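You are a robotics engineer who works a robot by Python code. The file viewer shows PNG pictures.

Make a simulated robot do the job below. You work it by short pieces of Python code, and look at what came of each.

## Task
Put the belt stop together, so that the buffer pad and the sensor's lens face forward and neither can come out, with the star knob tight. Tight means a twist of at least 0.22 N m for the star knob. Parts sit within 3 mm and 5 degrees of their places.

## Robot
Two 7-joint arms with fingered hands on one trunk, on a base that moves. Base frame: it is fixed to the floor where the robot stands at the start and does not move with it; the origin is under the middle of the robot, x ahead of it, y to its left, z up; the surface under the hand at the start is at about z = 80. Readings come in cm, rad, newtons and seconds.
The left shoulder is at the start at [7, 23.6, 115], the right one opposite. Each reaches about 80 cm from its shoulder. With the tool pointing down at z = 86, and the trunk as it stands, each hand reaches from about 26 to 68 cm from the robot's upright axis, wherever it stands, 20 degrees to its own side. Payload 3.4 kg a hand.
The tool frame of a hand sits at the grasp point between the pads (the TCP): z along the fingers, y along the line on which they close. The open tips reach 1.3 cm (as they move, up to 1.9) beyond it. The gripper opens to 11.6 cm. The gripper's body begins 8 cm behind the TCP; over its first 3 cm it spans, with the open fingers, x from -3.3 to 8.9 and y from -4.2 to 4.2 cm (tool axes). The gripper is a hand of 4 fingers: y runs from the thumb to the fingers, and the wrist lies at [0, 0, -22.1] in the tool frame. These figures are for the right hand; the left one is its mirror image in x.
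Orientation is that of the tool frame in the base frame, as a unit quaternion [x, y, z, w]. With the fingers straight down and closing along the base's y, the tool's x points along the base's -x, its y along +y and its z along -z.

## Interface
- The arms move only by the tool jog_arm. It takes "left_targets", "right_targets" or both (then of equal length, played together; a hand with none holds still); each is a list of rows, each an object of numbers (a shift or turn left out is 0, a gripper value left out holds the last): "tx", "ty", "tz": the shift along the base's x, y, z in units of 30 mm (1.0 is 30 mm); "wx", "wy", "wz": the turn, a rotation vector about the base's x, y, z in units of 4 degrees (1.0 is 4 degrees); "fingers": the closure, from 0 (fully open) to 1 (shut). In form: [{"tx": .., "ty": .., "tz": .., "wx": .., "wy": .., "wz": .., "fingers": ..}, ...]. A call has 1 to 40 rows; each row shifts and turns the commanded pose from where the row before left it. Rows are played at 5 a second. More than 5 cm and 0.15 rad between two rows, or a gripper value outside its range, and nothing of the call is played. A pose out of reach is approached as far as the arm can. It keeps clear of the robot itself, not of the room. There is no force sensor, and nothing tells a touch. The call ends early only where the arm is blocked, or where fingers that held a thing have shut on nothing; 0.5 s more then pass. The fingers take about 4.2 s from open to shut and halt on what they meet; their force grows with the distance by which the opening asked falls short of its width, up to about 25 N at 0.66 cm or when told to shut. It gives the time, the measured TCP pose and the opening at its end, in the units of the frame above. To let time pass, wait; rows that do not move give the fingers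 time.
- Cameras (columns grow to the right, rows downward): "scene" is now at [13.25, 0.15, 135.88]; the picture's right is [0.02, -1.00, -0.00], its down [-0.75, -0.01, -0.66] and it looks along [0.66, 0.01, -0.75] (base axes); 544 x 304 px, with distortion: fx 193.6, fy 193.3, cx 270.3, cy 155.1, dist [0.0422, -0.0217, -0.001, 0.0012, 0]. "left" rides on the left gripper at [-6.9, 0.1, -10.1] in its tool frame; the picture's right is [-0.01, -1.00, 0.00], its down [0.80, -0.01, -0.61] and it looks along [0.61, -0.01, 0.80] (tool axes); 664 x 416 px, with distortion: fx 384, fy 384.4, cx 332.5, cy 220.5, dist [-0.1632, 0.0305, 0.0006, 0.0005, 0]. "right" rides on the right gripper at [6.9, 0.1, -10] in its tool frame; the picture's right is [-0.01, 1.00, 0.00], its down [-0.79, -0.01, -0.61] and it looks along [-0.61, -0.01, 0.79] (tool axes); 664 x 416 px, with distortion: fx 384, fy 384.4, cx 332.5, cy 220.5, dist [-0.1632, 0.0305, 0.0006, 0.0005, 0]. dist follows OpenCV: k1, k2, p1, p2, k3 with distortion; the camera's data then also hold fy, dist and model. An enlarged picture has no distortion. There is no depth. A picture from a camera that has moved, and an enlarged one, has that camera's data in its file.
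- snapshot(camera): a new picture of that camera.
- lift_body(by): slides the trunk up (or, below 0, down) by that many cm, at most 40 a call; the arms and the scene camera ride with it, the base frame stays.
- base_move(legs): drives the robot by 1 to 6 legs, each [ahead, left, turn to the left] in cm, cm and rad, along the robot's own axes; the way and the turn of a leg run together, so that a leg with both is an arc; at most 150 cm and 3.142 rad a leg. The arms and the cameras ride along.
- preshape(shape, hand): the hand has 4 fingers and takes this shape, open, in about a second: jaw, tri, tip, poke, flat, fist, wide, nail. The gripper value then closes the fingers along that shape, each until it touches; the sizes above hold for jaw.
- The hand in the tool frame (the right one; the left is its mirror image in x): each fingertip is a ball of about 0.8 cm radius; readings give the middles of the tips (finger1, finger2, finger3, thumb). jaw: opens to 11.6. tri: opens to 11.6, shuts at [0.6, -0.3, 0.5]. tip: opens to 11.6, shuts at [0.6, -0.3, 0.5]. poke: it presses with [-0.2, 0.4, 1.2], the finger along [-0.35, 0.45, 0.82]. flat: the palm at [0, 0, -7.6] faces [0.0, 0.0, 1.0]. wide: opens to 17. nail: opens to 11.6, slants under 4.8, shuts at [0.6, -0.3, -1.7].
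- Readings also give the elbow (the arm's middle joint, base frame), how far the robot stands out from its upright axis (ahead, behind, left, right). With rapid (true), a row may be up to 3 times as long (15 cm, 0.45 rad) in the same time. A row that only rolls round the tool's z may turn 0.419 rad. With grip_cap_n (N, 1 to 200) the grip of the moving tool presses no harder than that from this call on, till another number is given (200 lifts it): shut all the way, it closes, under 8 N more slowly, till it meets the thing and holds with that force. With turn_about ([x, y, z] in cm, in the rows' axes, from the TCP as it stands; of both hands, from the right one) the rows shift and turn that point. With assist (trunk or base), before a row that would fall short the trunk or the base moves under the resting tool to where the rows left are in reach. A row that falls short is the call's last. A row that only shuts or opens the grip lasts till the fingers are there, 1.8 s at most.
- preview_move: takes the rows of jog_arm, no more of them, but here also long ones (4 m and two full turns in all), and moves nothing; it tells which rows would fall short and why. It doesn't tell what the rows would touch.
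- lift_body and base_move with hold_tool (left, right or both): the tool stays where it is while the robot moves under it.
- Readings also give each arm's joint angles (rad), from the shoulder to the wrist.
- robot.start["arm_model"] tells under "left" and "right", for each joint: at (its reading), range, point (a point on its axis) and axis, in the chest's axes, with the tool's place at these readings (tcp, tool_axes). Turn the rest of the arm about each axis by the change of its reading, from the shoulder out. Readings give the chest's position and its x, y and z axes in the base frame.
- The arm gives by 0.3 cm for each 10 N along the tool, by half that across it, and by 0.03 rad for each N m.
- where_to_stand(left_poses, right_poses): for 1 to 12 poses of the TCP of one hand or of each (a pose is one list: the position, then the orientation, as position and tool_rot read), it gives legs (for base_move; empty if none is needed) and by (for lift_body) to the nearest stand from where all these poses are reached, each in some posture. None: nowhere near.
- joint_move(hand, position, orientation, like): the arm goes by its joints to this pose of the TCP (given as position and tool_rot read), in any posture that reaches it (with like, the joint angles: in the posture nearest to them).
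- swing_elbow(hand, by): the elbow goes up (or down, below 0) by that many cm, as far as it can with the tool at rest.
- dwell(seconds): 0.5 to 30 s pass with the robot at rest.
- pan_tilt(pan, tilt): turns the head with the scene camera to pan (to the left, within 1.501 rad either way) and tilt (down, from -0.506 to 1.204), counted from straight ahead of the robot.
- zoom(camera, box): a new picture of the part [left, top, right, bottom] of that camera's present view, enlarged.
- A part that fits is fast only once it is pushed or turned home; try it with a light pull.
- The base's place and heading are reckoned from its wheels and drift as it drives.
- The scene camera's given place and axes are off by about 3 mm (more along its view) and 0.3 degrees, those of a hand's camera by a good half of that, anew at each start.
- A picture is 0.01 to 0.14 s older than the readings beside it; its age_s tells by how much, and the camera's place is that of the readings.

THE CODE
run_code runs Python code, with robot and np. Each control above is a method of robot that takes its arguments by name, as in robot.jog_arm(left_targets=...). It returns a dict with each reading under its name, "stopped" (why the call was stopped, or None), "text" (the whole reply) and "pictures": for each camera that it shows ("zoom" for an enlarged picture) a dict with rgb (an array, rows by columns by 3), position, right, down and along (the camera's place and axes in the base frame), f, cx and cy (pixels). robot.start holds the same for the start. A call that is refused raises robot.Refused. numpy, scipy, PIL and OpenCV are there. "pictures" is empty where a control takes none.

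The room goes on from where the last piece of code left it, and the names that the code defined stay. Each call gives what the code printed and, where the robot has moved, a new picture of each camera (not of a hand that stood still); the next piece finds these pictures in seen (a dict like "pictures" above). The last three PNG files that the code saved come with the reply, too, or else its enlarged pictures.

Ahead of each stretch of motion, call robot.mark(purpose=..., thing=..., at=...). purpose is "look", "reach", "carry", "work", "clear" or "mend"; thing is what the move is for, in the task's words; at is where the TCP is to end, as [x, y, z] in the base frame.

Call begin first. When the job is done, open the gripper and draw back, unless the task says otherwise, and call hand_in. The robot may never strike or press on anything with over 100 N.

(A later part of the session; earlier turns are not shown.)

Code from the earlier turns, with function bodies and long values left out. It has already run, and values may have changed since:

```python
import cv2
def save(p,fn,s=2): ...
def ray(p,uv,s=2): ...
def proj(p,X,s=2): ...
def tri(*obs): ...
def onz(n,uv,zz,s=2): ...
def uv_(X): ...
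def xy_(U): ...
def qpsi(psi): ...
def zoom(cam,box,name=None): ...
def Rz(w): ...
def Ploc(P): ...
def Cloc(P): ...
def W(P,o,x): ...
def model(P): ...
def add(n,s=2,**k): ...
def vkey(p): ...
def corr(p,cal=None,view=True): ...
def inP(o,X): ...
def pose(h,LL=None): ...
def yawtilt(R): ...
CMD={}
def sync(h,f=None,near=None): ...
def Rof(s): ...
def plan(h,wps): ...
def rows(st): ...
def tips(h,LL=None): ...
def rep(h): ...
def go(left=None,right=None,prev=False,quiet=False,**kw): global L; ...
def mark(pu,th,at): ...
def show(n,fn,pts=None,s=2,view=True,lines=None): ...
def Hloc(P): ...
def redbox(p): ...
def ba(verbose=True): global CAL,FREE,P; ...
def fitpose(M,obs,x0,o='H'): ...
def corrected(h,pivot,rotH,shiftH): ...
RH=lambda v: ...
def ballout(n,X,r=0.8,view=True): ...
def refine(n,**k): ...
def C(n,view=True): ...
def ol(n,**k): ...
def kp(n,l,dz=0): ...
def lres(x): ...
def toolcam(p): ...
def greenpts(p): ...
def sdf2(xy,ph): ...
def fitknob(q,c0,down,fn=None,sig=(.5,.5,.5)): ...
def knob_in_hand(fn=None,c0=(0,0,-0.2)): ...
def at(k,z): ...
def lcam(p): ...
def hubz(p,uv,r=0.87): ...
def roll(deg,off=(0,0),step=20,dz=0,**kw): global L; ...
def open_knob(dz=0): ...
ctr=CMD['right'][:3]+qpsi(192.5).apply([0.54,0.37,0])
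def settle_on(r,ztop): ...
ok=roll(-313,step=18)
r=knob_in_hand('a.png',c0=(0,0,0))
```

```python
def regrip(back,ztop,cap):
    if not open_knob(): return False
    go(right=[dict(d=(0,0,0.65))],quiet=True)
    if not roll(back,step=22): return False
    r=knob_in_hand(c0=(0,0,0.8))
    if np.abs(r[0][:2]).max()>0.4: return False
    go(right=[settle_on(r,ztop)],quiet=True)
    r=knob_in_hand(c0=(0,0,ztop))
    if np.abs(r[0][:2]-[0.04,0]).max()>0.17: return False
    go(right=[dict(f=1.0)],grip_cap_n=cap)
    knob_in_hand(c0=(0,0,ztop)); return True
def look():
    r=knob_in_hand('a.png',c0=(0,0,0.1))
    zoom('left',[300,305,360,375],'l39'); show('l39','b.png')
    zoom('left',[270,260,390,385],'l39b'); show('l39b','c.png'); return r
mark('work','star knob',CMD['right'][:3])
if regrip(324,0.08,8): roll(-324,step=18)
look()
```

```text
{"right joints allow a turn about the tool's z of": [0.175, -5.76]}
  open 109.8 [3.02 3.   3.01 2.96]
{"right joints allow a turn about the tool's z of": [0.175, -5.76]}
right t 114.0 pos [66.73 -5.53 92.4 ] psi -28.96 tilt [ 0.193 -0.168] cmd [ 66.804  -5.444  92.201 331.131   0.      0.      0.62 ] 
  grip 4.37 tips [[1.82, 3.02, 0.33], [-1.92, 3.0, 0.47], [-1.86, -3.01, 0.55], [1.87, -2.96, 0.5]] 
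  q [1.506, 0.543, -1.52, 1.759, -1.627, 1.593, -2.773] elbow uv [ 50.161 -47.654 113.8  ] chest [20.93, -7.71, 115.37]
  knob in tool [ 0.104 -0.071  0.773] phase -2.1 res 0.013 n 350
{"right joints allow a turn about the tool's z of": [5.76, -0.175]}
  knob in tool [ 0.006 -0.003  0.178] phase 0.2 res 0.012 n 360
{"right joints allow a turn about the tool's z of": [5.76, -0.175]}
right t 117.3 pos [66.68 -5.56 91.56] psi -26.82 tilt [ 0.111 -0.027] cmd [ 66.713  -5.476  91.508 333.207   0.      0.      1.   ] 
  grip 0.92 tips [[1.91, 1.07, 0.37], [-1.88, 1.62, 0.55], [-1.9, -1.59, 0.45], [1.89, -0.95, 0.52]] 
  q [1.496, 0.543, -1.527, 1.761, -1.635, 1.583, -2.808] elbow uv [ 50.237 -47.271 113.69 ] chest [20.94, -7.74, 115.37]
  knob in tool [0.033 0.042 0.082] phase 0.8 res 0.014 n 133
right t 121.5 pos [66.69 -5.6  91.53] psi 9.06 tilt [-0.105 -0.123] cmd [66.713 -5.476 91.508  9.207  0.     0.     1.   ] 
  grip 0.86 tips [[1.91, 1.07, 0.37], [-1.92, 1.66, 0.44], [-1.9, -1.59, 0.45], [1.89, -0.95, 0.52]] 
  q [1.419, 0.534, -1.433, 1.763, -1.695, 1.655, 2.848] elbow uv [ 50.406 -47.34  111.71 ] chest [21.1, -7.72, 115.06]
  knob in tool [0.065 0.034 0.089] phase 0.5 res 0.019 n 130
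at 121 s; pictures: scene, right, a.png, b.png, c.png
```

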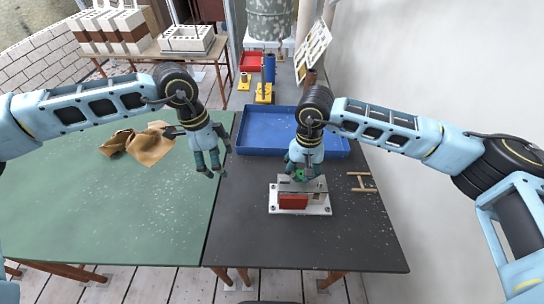

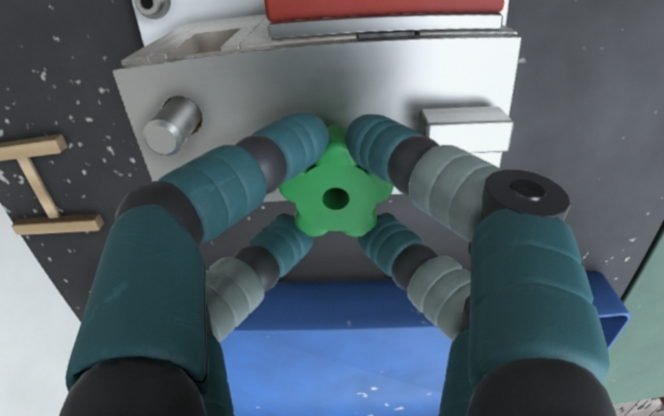

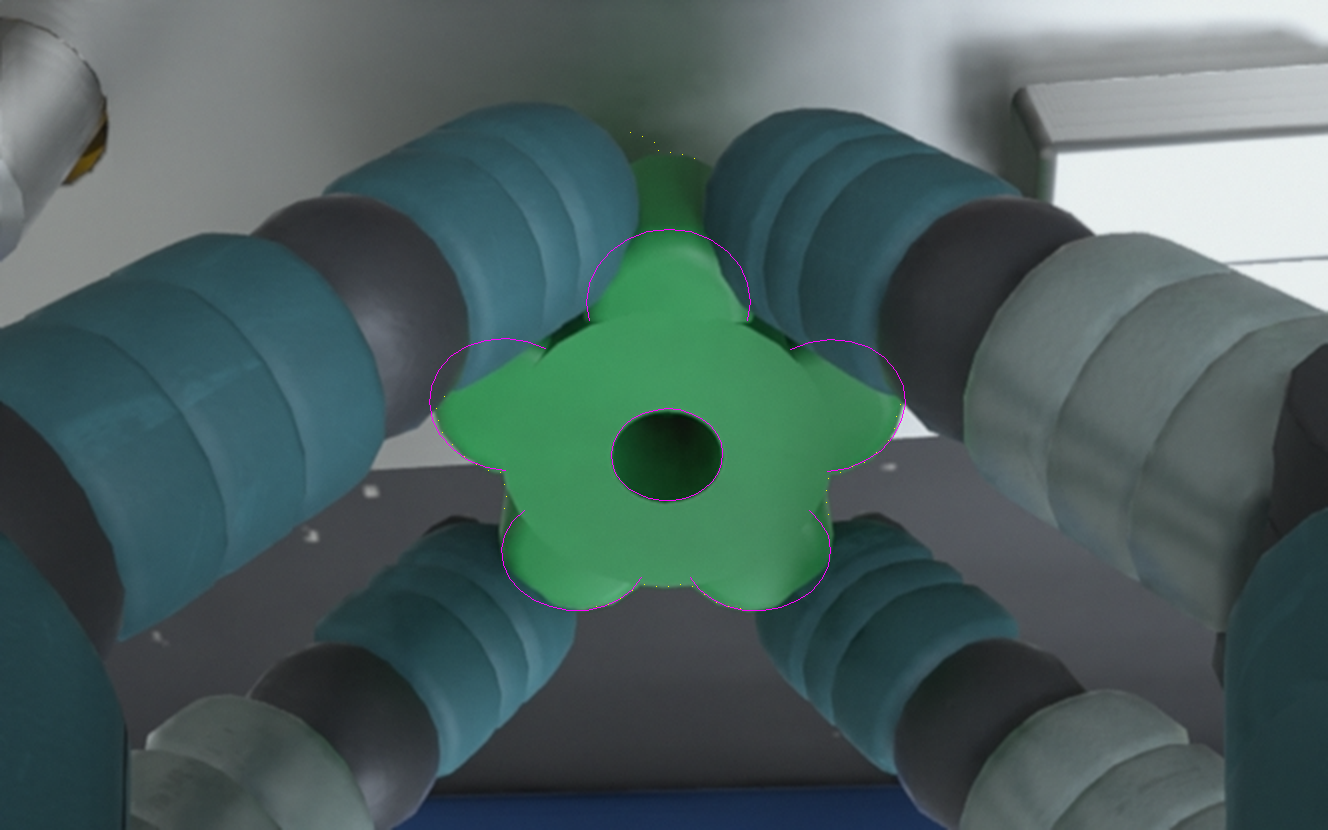

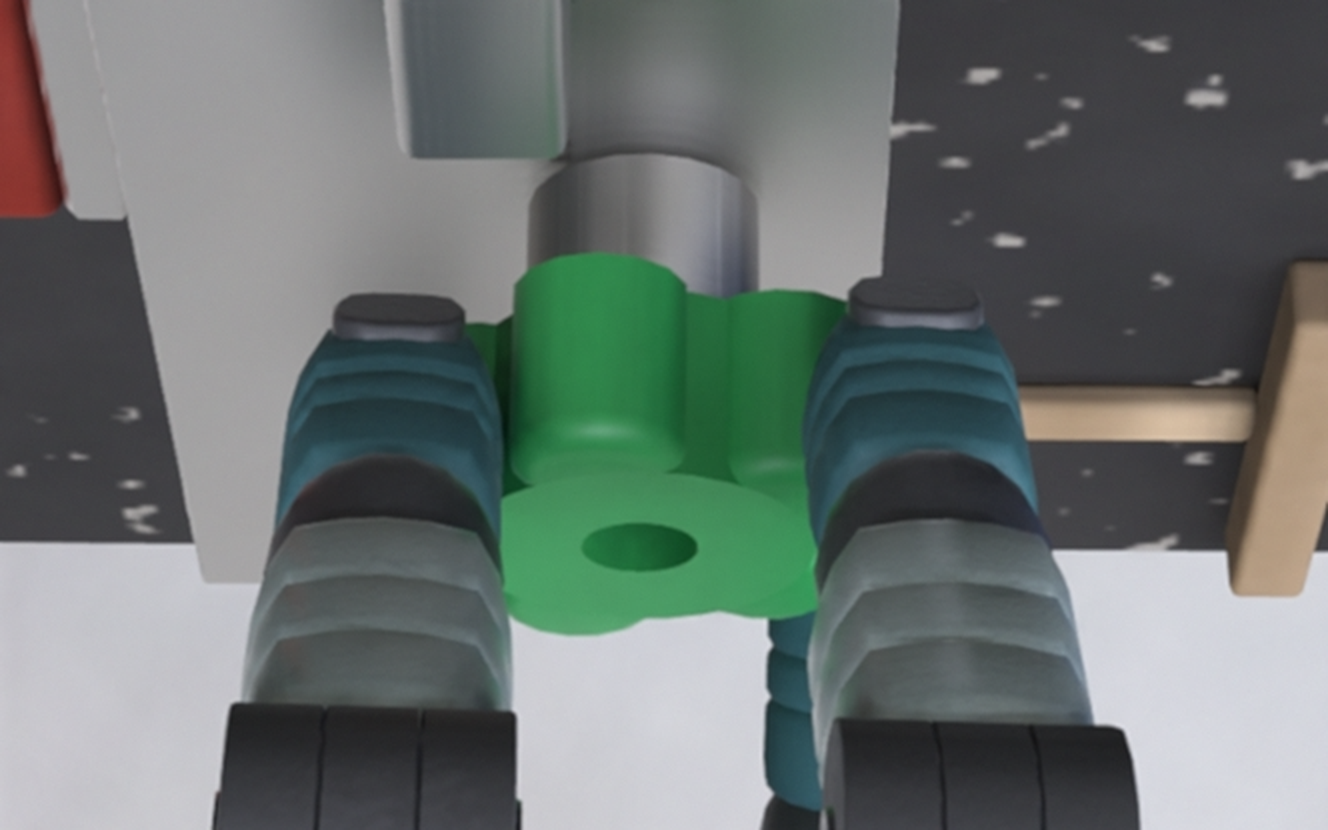

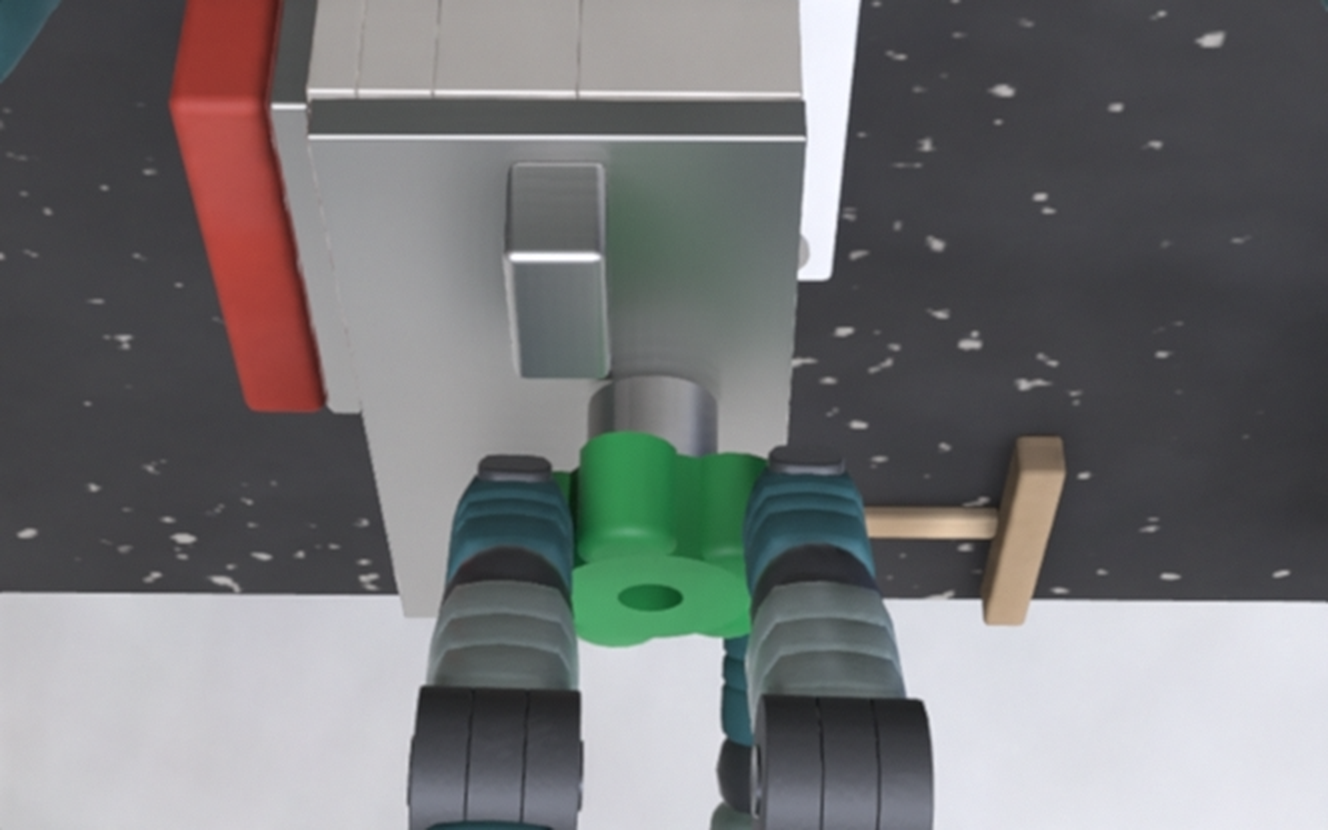

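```python
def ph36(r): return (r[1]+18)%36-18
mark('work','star knob',CMD['right'][:3])
if regrip(324,0.08,8):
    for a in(144,72,54,54):
        if not roll(-a,step=18): break
        r=knob_in_hand(c0=(0,0,0.1))
        if ph36(r)<-3: break
look()
```

```text
{"right joints allow a turn about the tool's z of": [0.175, -5.76]}
  open 122.7 [3.05 3.07 3.15 3.17]
{"right joints allow a turn about the tool's z of": [0.175, -5.76]}
right t 126.8 pos [66.65 -5.47 92.32] psi -26.71 tilt [ 0.197 -0.164] cmd [ 66.713  -5.476  92.158 333.207   0.      0.      0.62 ] 
  grip 4.34 tips [[1.92, 3.05, 0.51], [-1.91, 3.07, 0.43], [-1.85, -2.97, 0.5], [1.9, -2.95, 0.44]] 
  q [1.532, 0.546, -1.534, 1.766, -1.604, 1.59, -2.806] elbow uv [ 50.271 -47.576 113.81 ] chest [21.14, -7.8, 114.82]
  knob in tool [0.029 0.083 0.908] phase -35.2 res 0.010 n 336
{"right joints allow a turn about the tool's z of": [5.76, -0.175]}
  knob in tool [-0.    -0.011  0.1  ] phase -35.7 res 0.009 n 350
{"right joints allow a turn about the tool's z of": [5.76, -0.175]}
right t 129.8 pos [66.61 -5.45 91.47] psi -27.41 tilt [0. 0.] cmd [ 66.761  -5.407  91.329 332.41    0.      0.      1.   ] 
  grip 1.43 tips [[1.89, 1.52, 0.37], [-1.91, 1.17, 0.38], [-1.84, -1.11, 0.4], [1.91, -1.47, 0.36]] 
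  q [1.518, 0.539, -1.545, 1.759, -1.618, 1.576, -2.796] elbow uv [ 49.937 -47.511 113.43 ] chest [21.13, -7.79, 114.82]
  knob in tool [-0.039 -0.001  0.029] phase -35.6 res 0.010 n 158
right t 132.0 pos [66.66 -5.64 91.39] psi -171.74 tilt [-0.139  0.335] cmd [ 66.761  -5.407  91.329 188.41    0.      0.      1.   ] 
  grip 1.38 tips [[1.89, 1.52, 0.37], [-1.91, 1.17, 0.38], [-1.84, -1.11, 0.4], [1.97, -1.36, 0.38]] 
  q [1.466, 0.536, -1.485, 1.752, -1.651, 1.62, -0.283] elbow uv [ 50.299 -47.357 112.28 ] chest [21.02, -7.86, 114.76]
  knob in tool [-0.071 -0.04   0.093] phase 33.1 res 0.008 n 146
right t 133.3 pos [66.55 -5.67 91.33] psi 116.15 tilt [0.121 0.194] cmd [ 66.761  -5.407  91.329 116.41    0.      0.      1.   ] 
  grip 1.38 tips [[1.89, 1.52, 0.37], [-1.92, 1.08, 0.44], [-1.84, -1.11, 0.4], [1.97, -1.36, 0.38]] 
  q [1.433, 0.538, -1.447, 1.758, -1.677, 1.642, 0.974] elbow uv [ 50.028 -47.285 111.72 ] chest [20.97, -7.91, 114.76]
  knob in tool [ 1.576  0.056 -2.14 ] phase 12.7 res 0.094 n 248
right t 134.4 pos [66.47 -5.57 91.45] psi 62.26 tilt [-0.02   0.255] cmd [66.761 -5.407 91.329 62.41   0.     0.     1.   ] 
  grip 1.38 tips [[1.87, 1.41, 0.43], [-1.92, 1.08, 0.44], [-1.84, -1.11, 0.4], [1.97, -1.36, 0.38]] 
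  q [1.403, 0.534, -1.414, 1.759, -1.698, 1.665, 1.911] elbow uv [ 50.024 -47.079 111.34 ] chest [20.96, -7.85, 114.69]
  knob in tool [ 0.855 -0.26  -0.489] phase 6.9 res 0.122 n 296
right t 135.5 pos [66.53 -5.5  91.52] psi 8.15 tilt [0.106 0.123] cmd [66.761 -5.407 91.329  8.41   0.     0.     1.   ] 
  grip 1.37 tips [[1.87, 1.41, 0.43], [-1.97, 1.05, 0.36], [-1.84, -1.11, 0.4], [1.97, -1.36, 0.38]] 
  q [1.37, 0.527, -1.384, 1.758, -1.726, 1.682, 2.852] elbow uv [ 49.94  -47.132 110.44 ] chest [21.0, -7.8, 115.05]
  knob in tool [ 0.318 -0.029 -0.355] phase -29.6 res 0.130 n 234
  knob in tool [-0.074 -0.035  0.098] phase 34.4 res 0.025 n 225
at 135 s; pictures: scene, right, a.png, b.png, c.png
```

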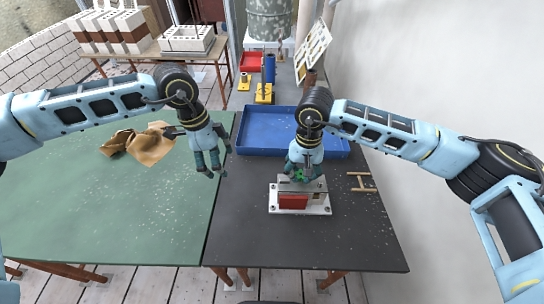

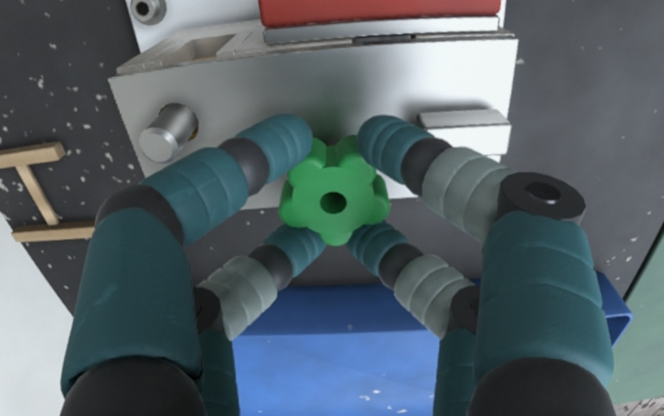

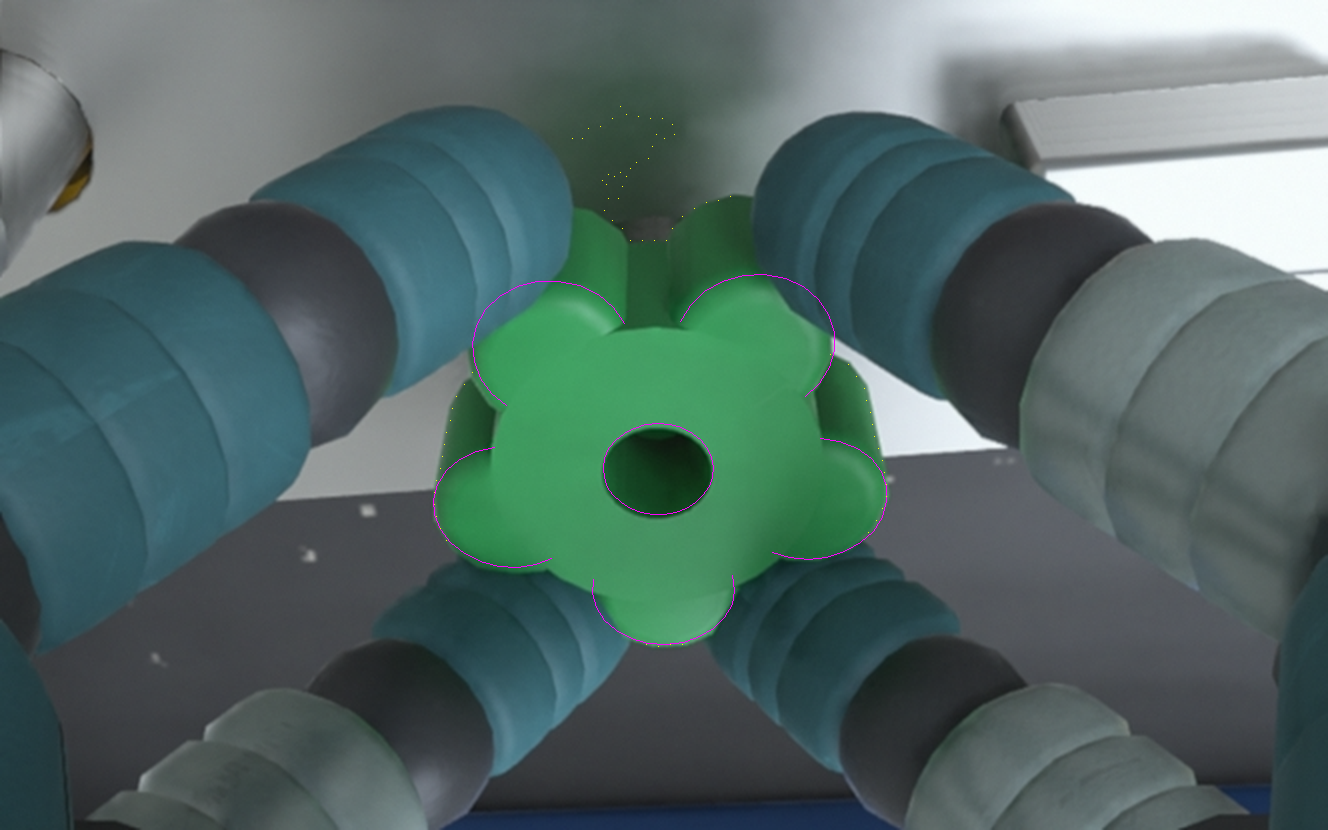

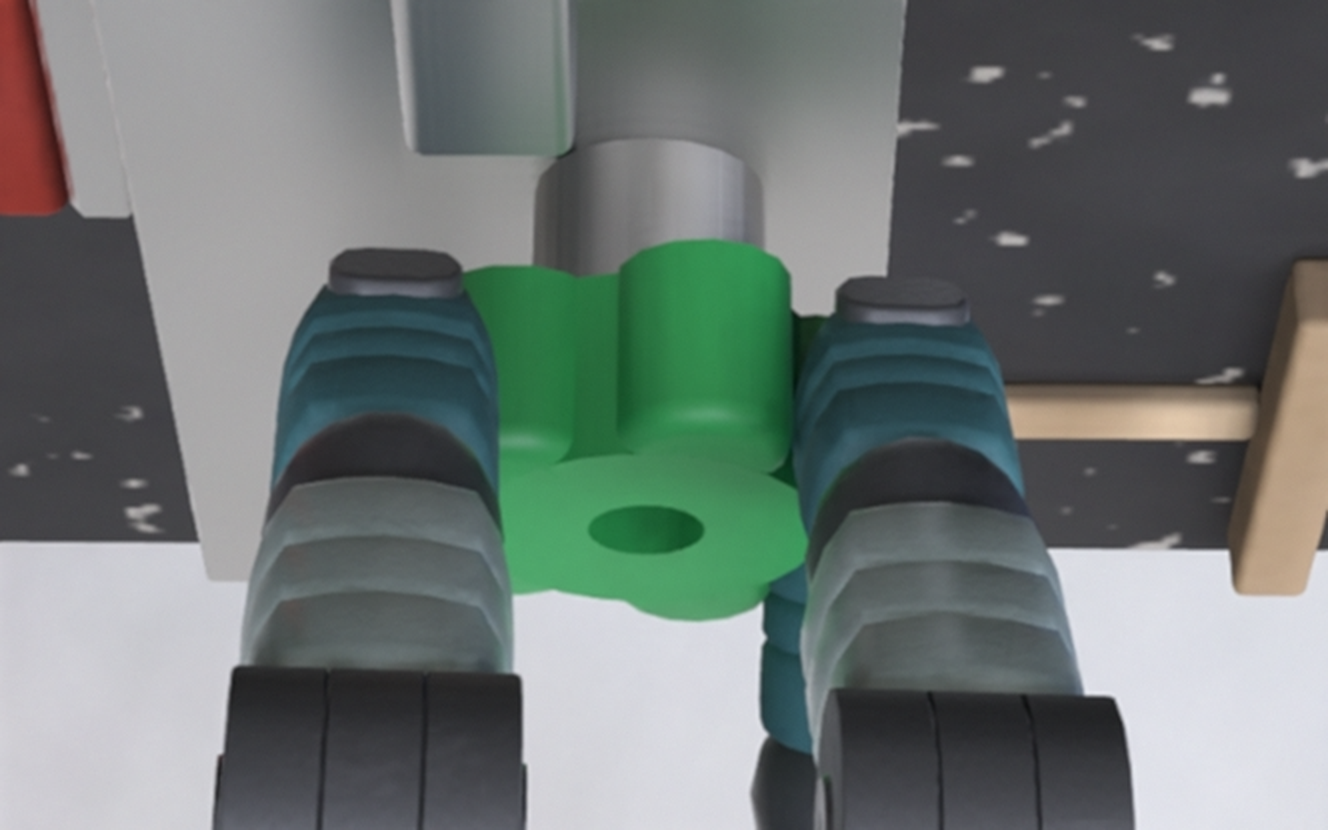

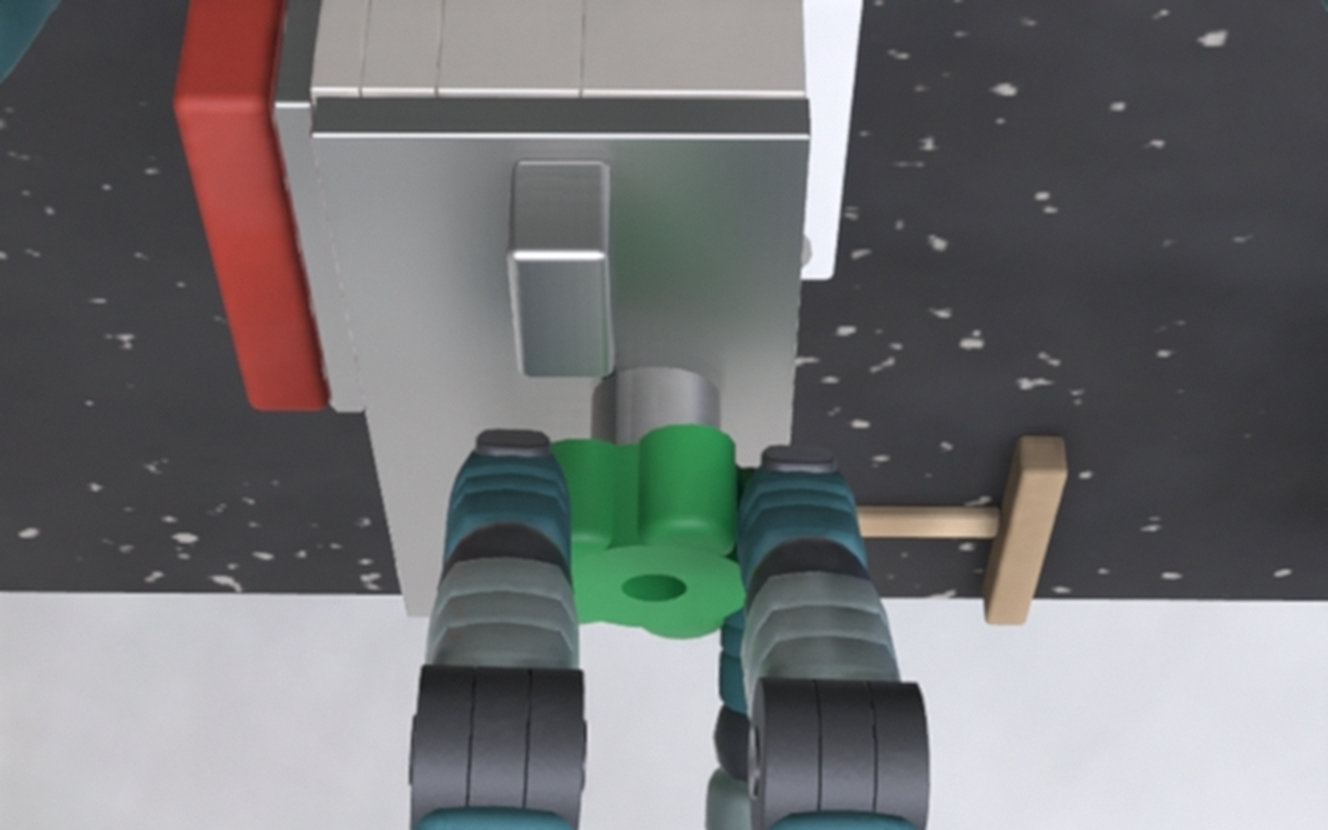

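```python
def greenpts(p):
    im=cv2.GaussianBlur(p['rgb'],(3,3),0).astype(float); r,g,b=im[...,0],im[...,1],im[...,2]
    core=((g>1.35*b)&(g>1.85*r)&(g>35)).astype(np.uint8)
    core=cv2.morphologyEx(core,cv2.MORPH_OPEN,np.ones((3,3),np.uint8))
    m=((g>1.22*b)&(g>1.4*r)&(g>35)).astype(np.uint8)&cv2.dilate(core,np.ones((3,3),np.uint8))
    cs,_=cv2.findContours(m,cv2.RETR_EXTERNAL,cv2.CHAIN_APPROX_NONE); c=max(cs,key=cv2.contourArea)[:,0]
    teal=((b>1.3*r)&(b>0.95*g)&(b>30)).astype(np.uint8); teal=cv2.dilate(cv2.morphologyEx(teal,cv2.MORPH_OPEN,np.ones((3,3),np.uint8)),np.ones((13,13),np.uint8))
    H,Wd=m.shape; ok=(teal[c[:,1],c[:,0]]==0)&(c[:,0]>2)&(c[:,1]>2)&(c[:,0]<Wd-3)&(c[:,1]<H-3)
    return c[ok].astype(float)
rs=[knob_in_hand(c0=(0,0,0.1)) for _ in range(3)]
if max(r[2] for r in rs)<0.02:
    mark('work','star knob',CMD['right'][:3])
    print(regrip(252,0.05,20))
look()
```

```text
knob in tool [-0.148 -0.036  0.183] phase 33.6 res 0.014 n 158
  knob in tool [-0.142 -0.037  0.178] phase 33.5 res 0.013 n 159
  knob in tool [-0.15  -0.038  0.181] phase 33.4 res 0.013 n 161
{"right joints allow a turn about the tool's z of": [0.175, -5.76]}
  open 136.5 [3.   2.99 3.03 3.08]
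{"right joints allow a turn about the tool's z of": [0.175, -5.76]}
right t 140.2 pos [66.59 -5.52 92.17] psi -99.49 tilt [-0.262 -0.222] cmd [ 66.761  -5.407  91.979 260.41    0.      0.      0.62 ] 
  grip 4.4 tips [[1.93, 3.0, 0.5], [-1.92, 2.99, 0.37], [-1.92, -3.03, 0.49], [1.76, -3.03, 0.53]] 
  q [1.471, 0.532, -1.48, 1.758, -1.656, 1.628, -1.538] elbow uv [ 50.4   -47.318 112.85 ] chest [21.02, -7.77, 115.05]
  knob in tool [-0.038  0.01   0.84 ] phase -2.8 res 0.011 n 346
{"right joints allow a turn about the tool's z of": [4.538, -1.396]}
  knob in tool [0.063 0.069 0.106] phase 0.1 res 0.012 n 363
{"right joints allow a turn about the tool's z of": [4.538, -1.396]}
right t 143.5 pos [66.57 -5.62 91.28] psi -96.65 tilt [-0.419 -0.219] cmd [ 66.758  -5.485  91.19  263.184   0.      0.      1.   ] 
  grip 0.99 tips [[1.92, 1.06, 0.37], [-1.79, 1.4, 0.35], [-1.92, -1.17, 0.48], [1.87, -0.95, 0.39]] 
  q [1.459, 0.536, -1.491, 1.761, -1.667, 1.616, -1.587] elbow uv [ 50.376 -47.425 112.47 ] chest [21.02, -7.84, 115.05]
  knob in tool [ 0.155  0.081 -0.031] phase 1.0 res 0.015 n 111
True
  knob in tool [ 0.159  0.083 -0.037] phase 1.0 res 0.015 n 111
at 143 s; pictures: scene, right, a.png, b.png, c.png
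```

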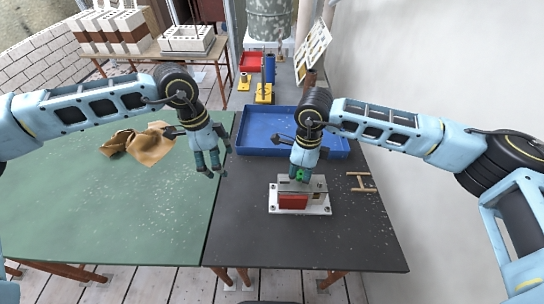

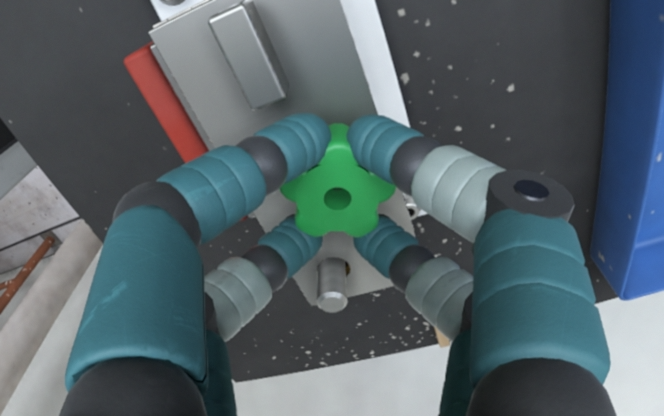

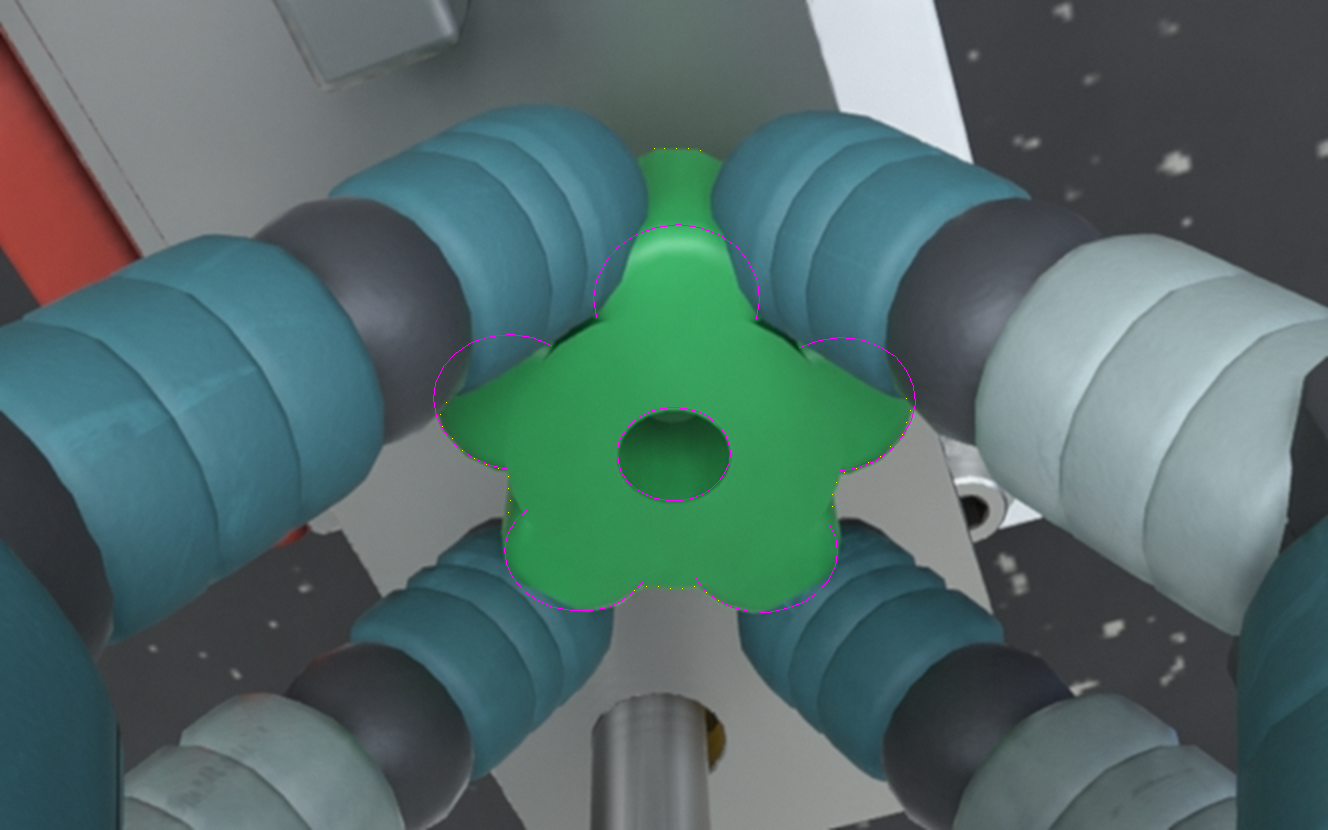

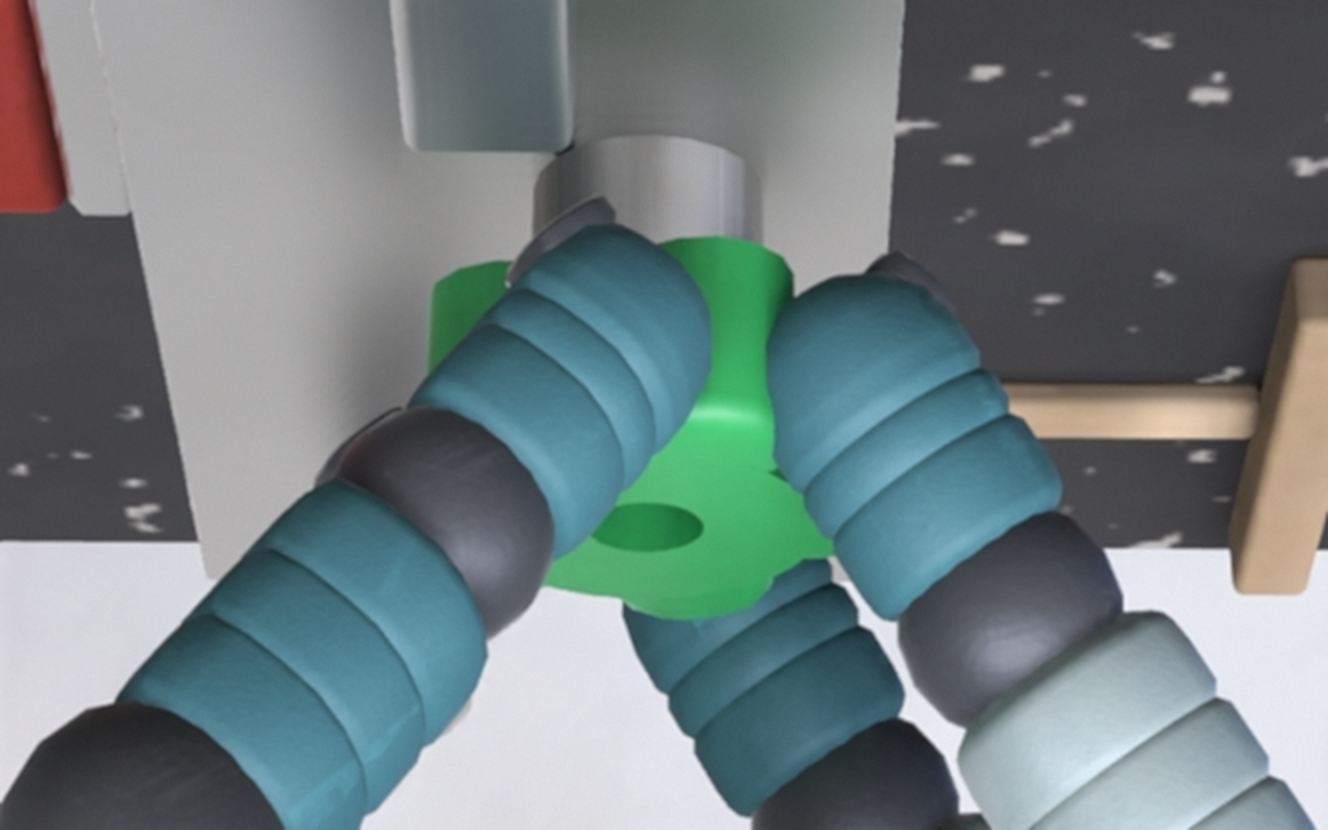

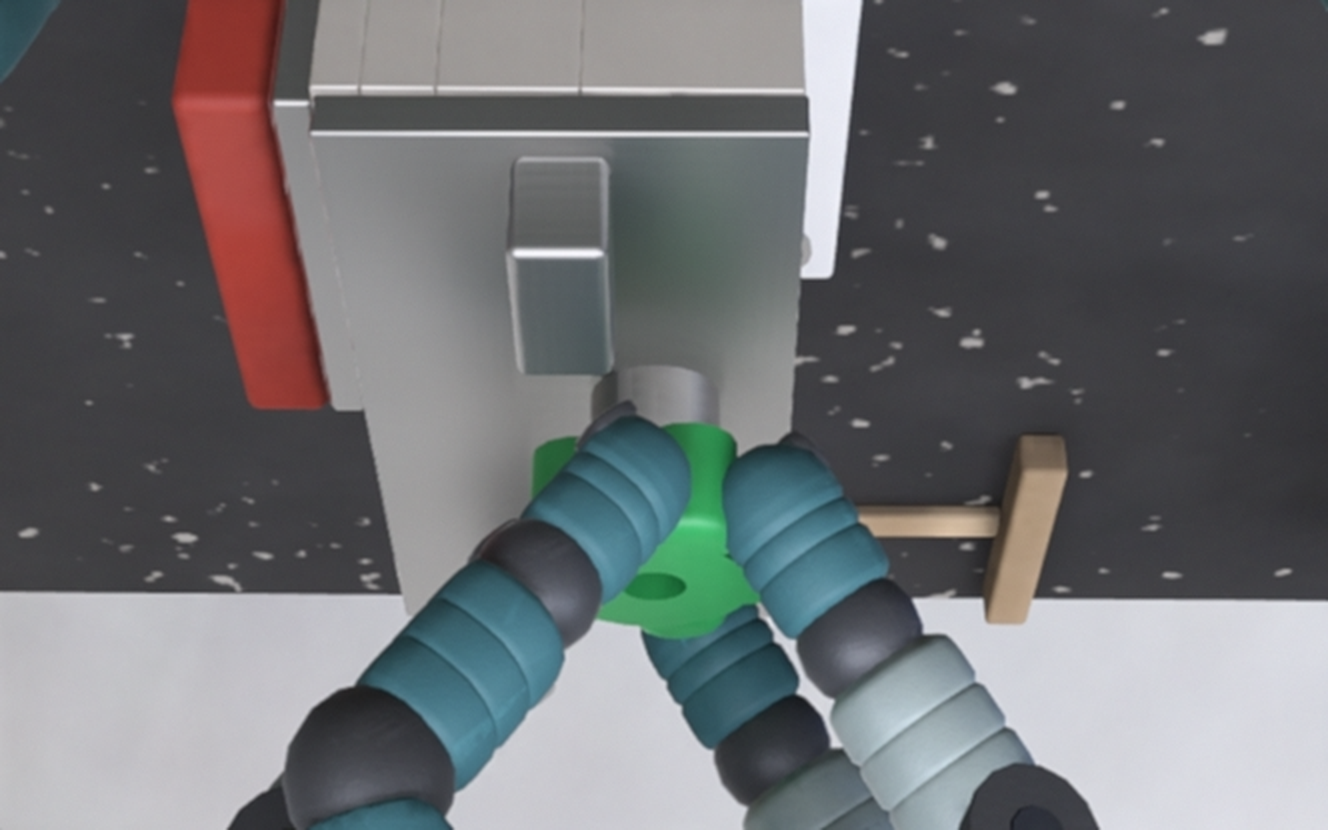

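```python
LOG=[]
def logrow():
    r=knob_in_hand(c0=(0.1,0,0)); psi,_=yawtilt(pose('right')[1]); lag=(psi-CMD['right'][3]+180)%360-180
    LOG.append((CMD['right'][3],lag,r[1],r[2])); return r
logrow()
for i in range(9):
    if not roll(-24,step=12): break
    r=logrow()
    if r[1]<-2.5 or r[2]>0.03: break
print(np.array(LOG)); look()
```

```text
knob in tool [ 0.155  0.081 -0.031] phase 1.0 res 0.015 n 111
right t 144.5 pos [66.52 -5.59 91.27] psi -120.67 tilt [-0.199 -0.113] cmd [ 66.758  -5.485  91.19  239.184   0.      0.      1.   ] 
  grip 0.98 tips [[1.92, 1.06, 0.37], [-1.91, 1.33, 0.31], [-1.87, -1.11, 0.4], [1.87, -0.95, 0.39]] 
  q [1.471, 0.541, -1.504, 1.763, -1.655, 1.602, -1.166] elbow uv [ 50.38  -47.816 113.12 ] chest [20.9, -7.88, 115.08]
  knob in tool [ 0.201  0.075 -0.055] phase 0.7 res 0.016 n 111
right t 145.5 pos [66.53 -5.53 91.21] psi -144.72 tilt [-0.179  0.184] cmd [ 66.758  -5.485  91.19  215.184   0.      0.      1.   ] 
  grip 0.98 tips [[1.92, 1.06, 0.37], [-1.91, 1.33, 0.31], [-1.87, -1.11, 0.4], [1.87, -0.95, 0.39]] 
  q [1.461, 0.539, -1.492, 1.761, -1.66, 1.613, -0.749] elbow uv [ 50.449 -47.329 112.73 ] chest [20.79, -7.8, 115.03]
  knob in tool [ 0.22   0.073 -0.076] phase 0.7 res 0.014 n 110
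right t 146.5 pos [66.44 -5.41 91.22] psi -168.75 tilt [-0.217 -0.137] cmd [ 66.758  -5.485  91.19  191.184   0.      0.      1.   ] 
  grip 0.98 tips [[1.92, 1.06, 0.37], [-1.91, 1.33, 0.31], [-1.87, -1.11, 0.4], [1.87, -0.95, 0.39]] 
  q [1.45, 0.539, -1.48, 1.763, -1.669, 1.618, -0.332] elbow uv [ 50.131 -47.514 112.42 ] chest [20.79, -7.76, 115.03]
  knob in tool [ 0.206  0.071 -0.048] phase 0.8 res 0.011 n 110
right t 147.8 pos [66.35 -5.45 91.27] psi 167.37 tilt [0.152 0.329] cmd [ 66.758  -5.485  91.19  167.184   0.      0.      1.   ] 
  grip 0.93 tips [[1.92, 1.06, 0.37], [-1.91, 1.33, 0.31], [-1.87, -1.11, 0.4], [1.87, -0.95, 0.39]] 
  q [1.438, 0.538, -1.464, 1.758, -1.672, 1.625, 0.082] elbow uv [ 50.113 -47.048 112.34 ] chest [21.01, -7.69, 115.07]
  knob in tool [ 0.205  0.076 -0.052] phase 0.3 res 0.010 n 113
right t 148.8 pos [66.4  -5.42 91.26] psi 143.17 tilt [0.217 0.29 ] cmd [ 66.758  -5.485  91.19  143.184   0.      0.      1.   ] 
  grip 0.92 tips [[1.92, 1.06, 0.37], [-1.91, 1.33, 0.31], [-1.83, -1.2, 0.38], [1.87, -0.95, 0.39]] 
  q [1.424, 0.539, -1.45, 1.763, -1.684, 1.632, 0.504] elbow uv [ 50.044 -47.309 111.91 ] chest [21.05, -7.66, 115.07]
  knob in tool [ 5.922 -1.524 -9.918] phase -26.5 res 0.000 n 279
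[[263.184   0.168   0.997   0.015]
 [239.184   0.149   0.721   0.016]
 [215.184   0.091   0.746   0.014]
 [191.184   0.066   0.791   0.011]
 [167.184   0.186   0.316   0.01 ]
 [143.184  -0.018 -26.547   0.   ]]
  knob in tool [ 6.234  1.613 -9.918] phase 16.2 res 0.000 n 287
at 149 s; pictures: scene, right, a.png, b.png, c.png
```

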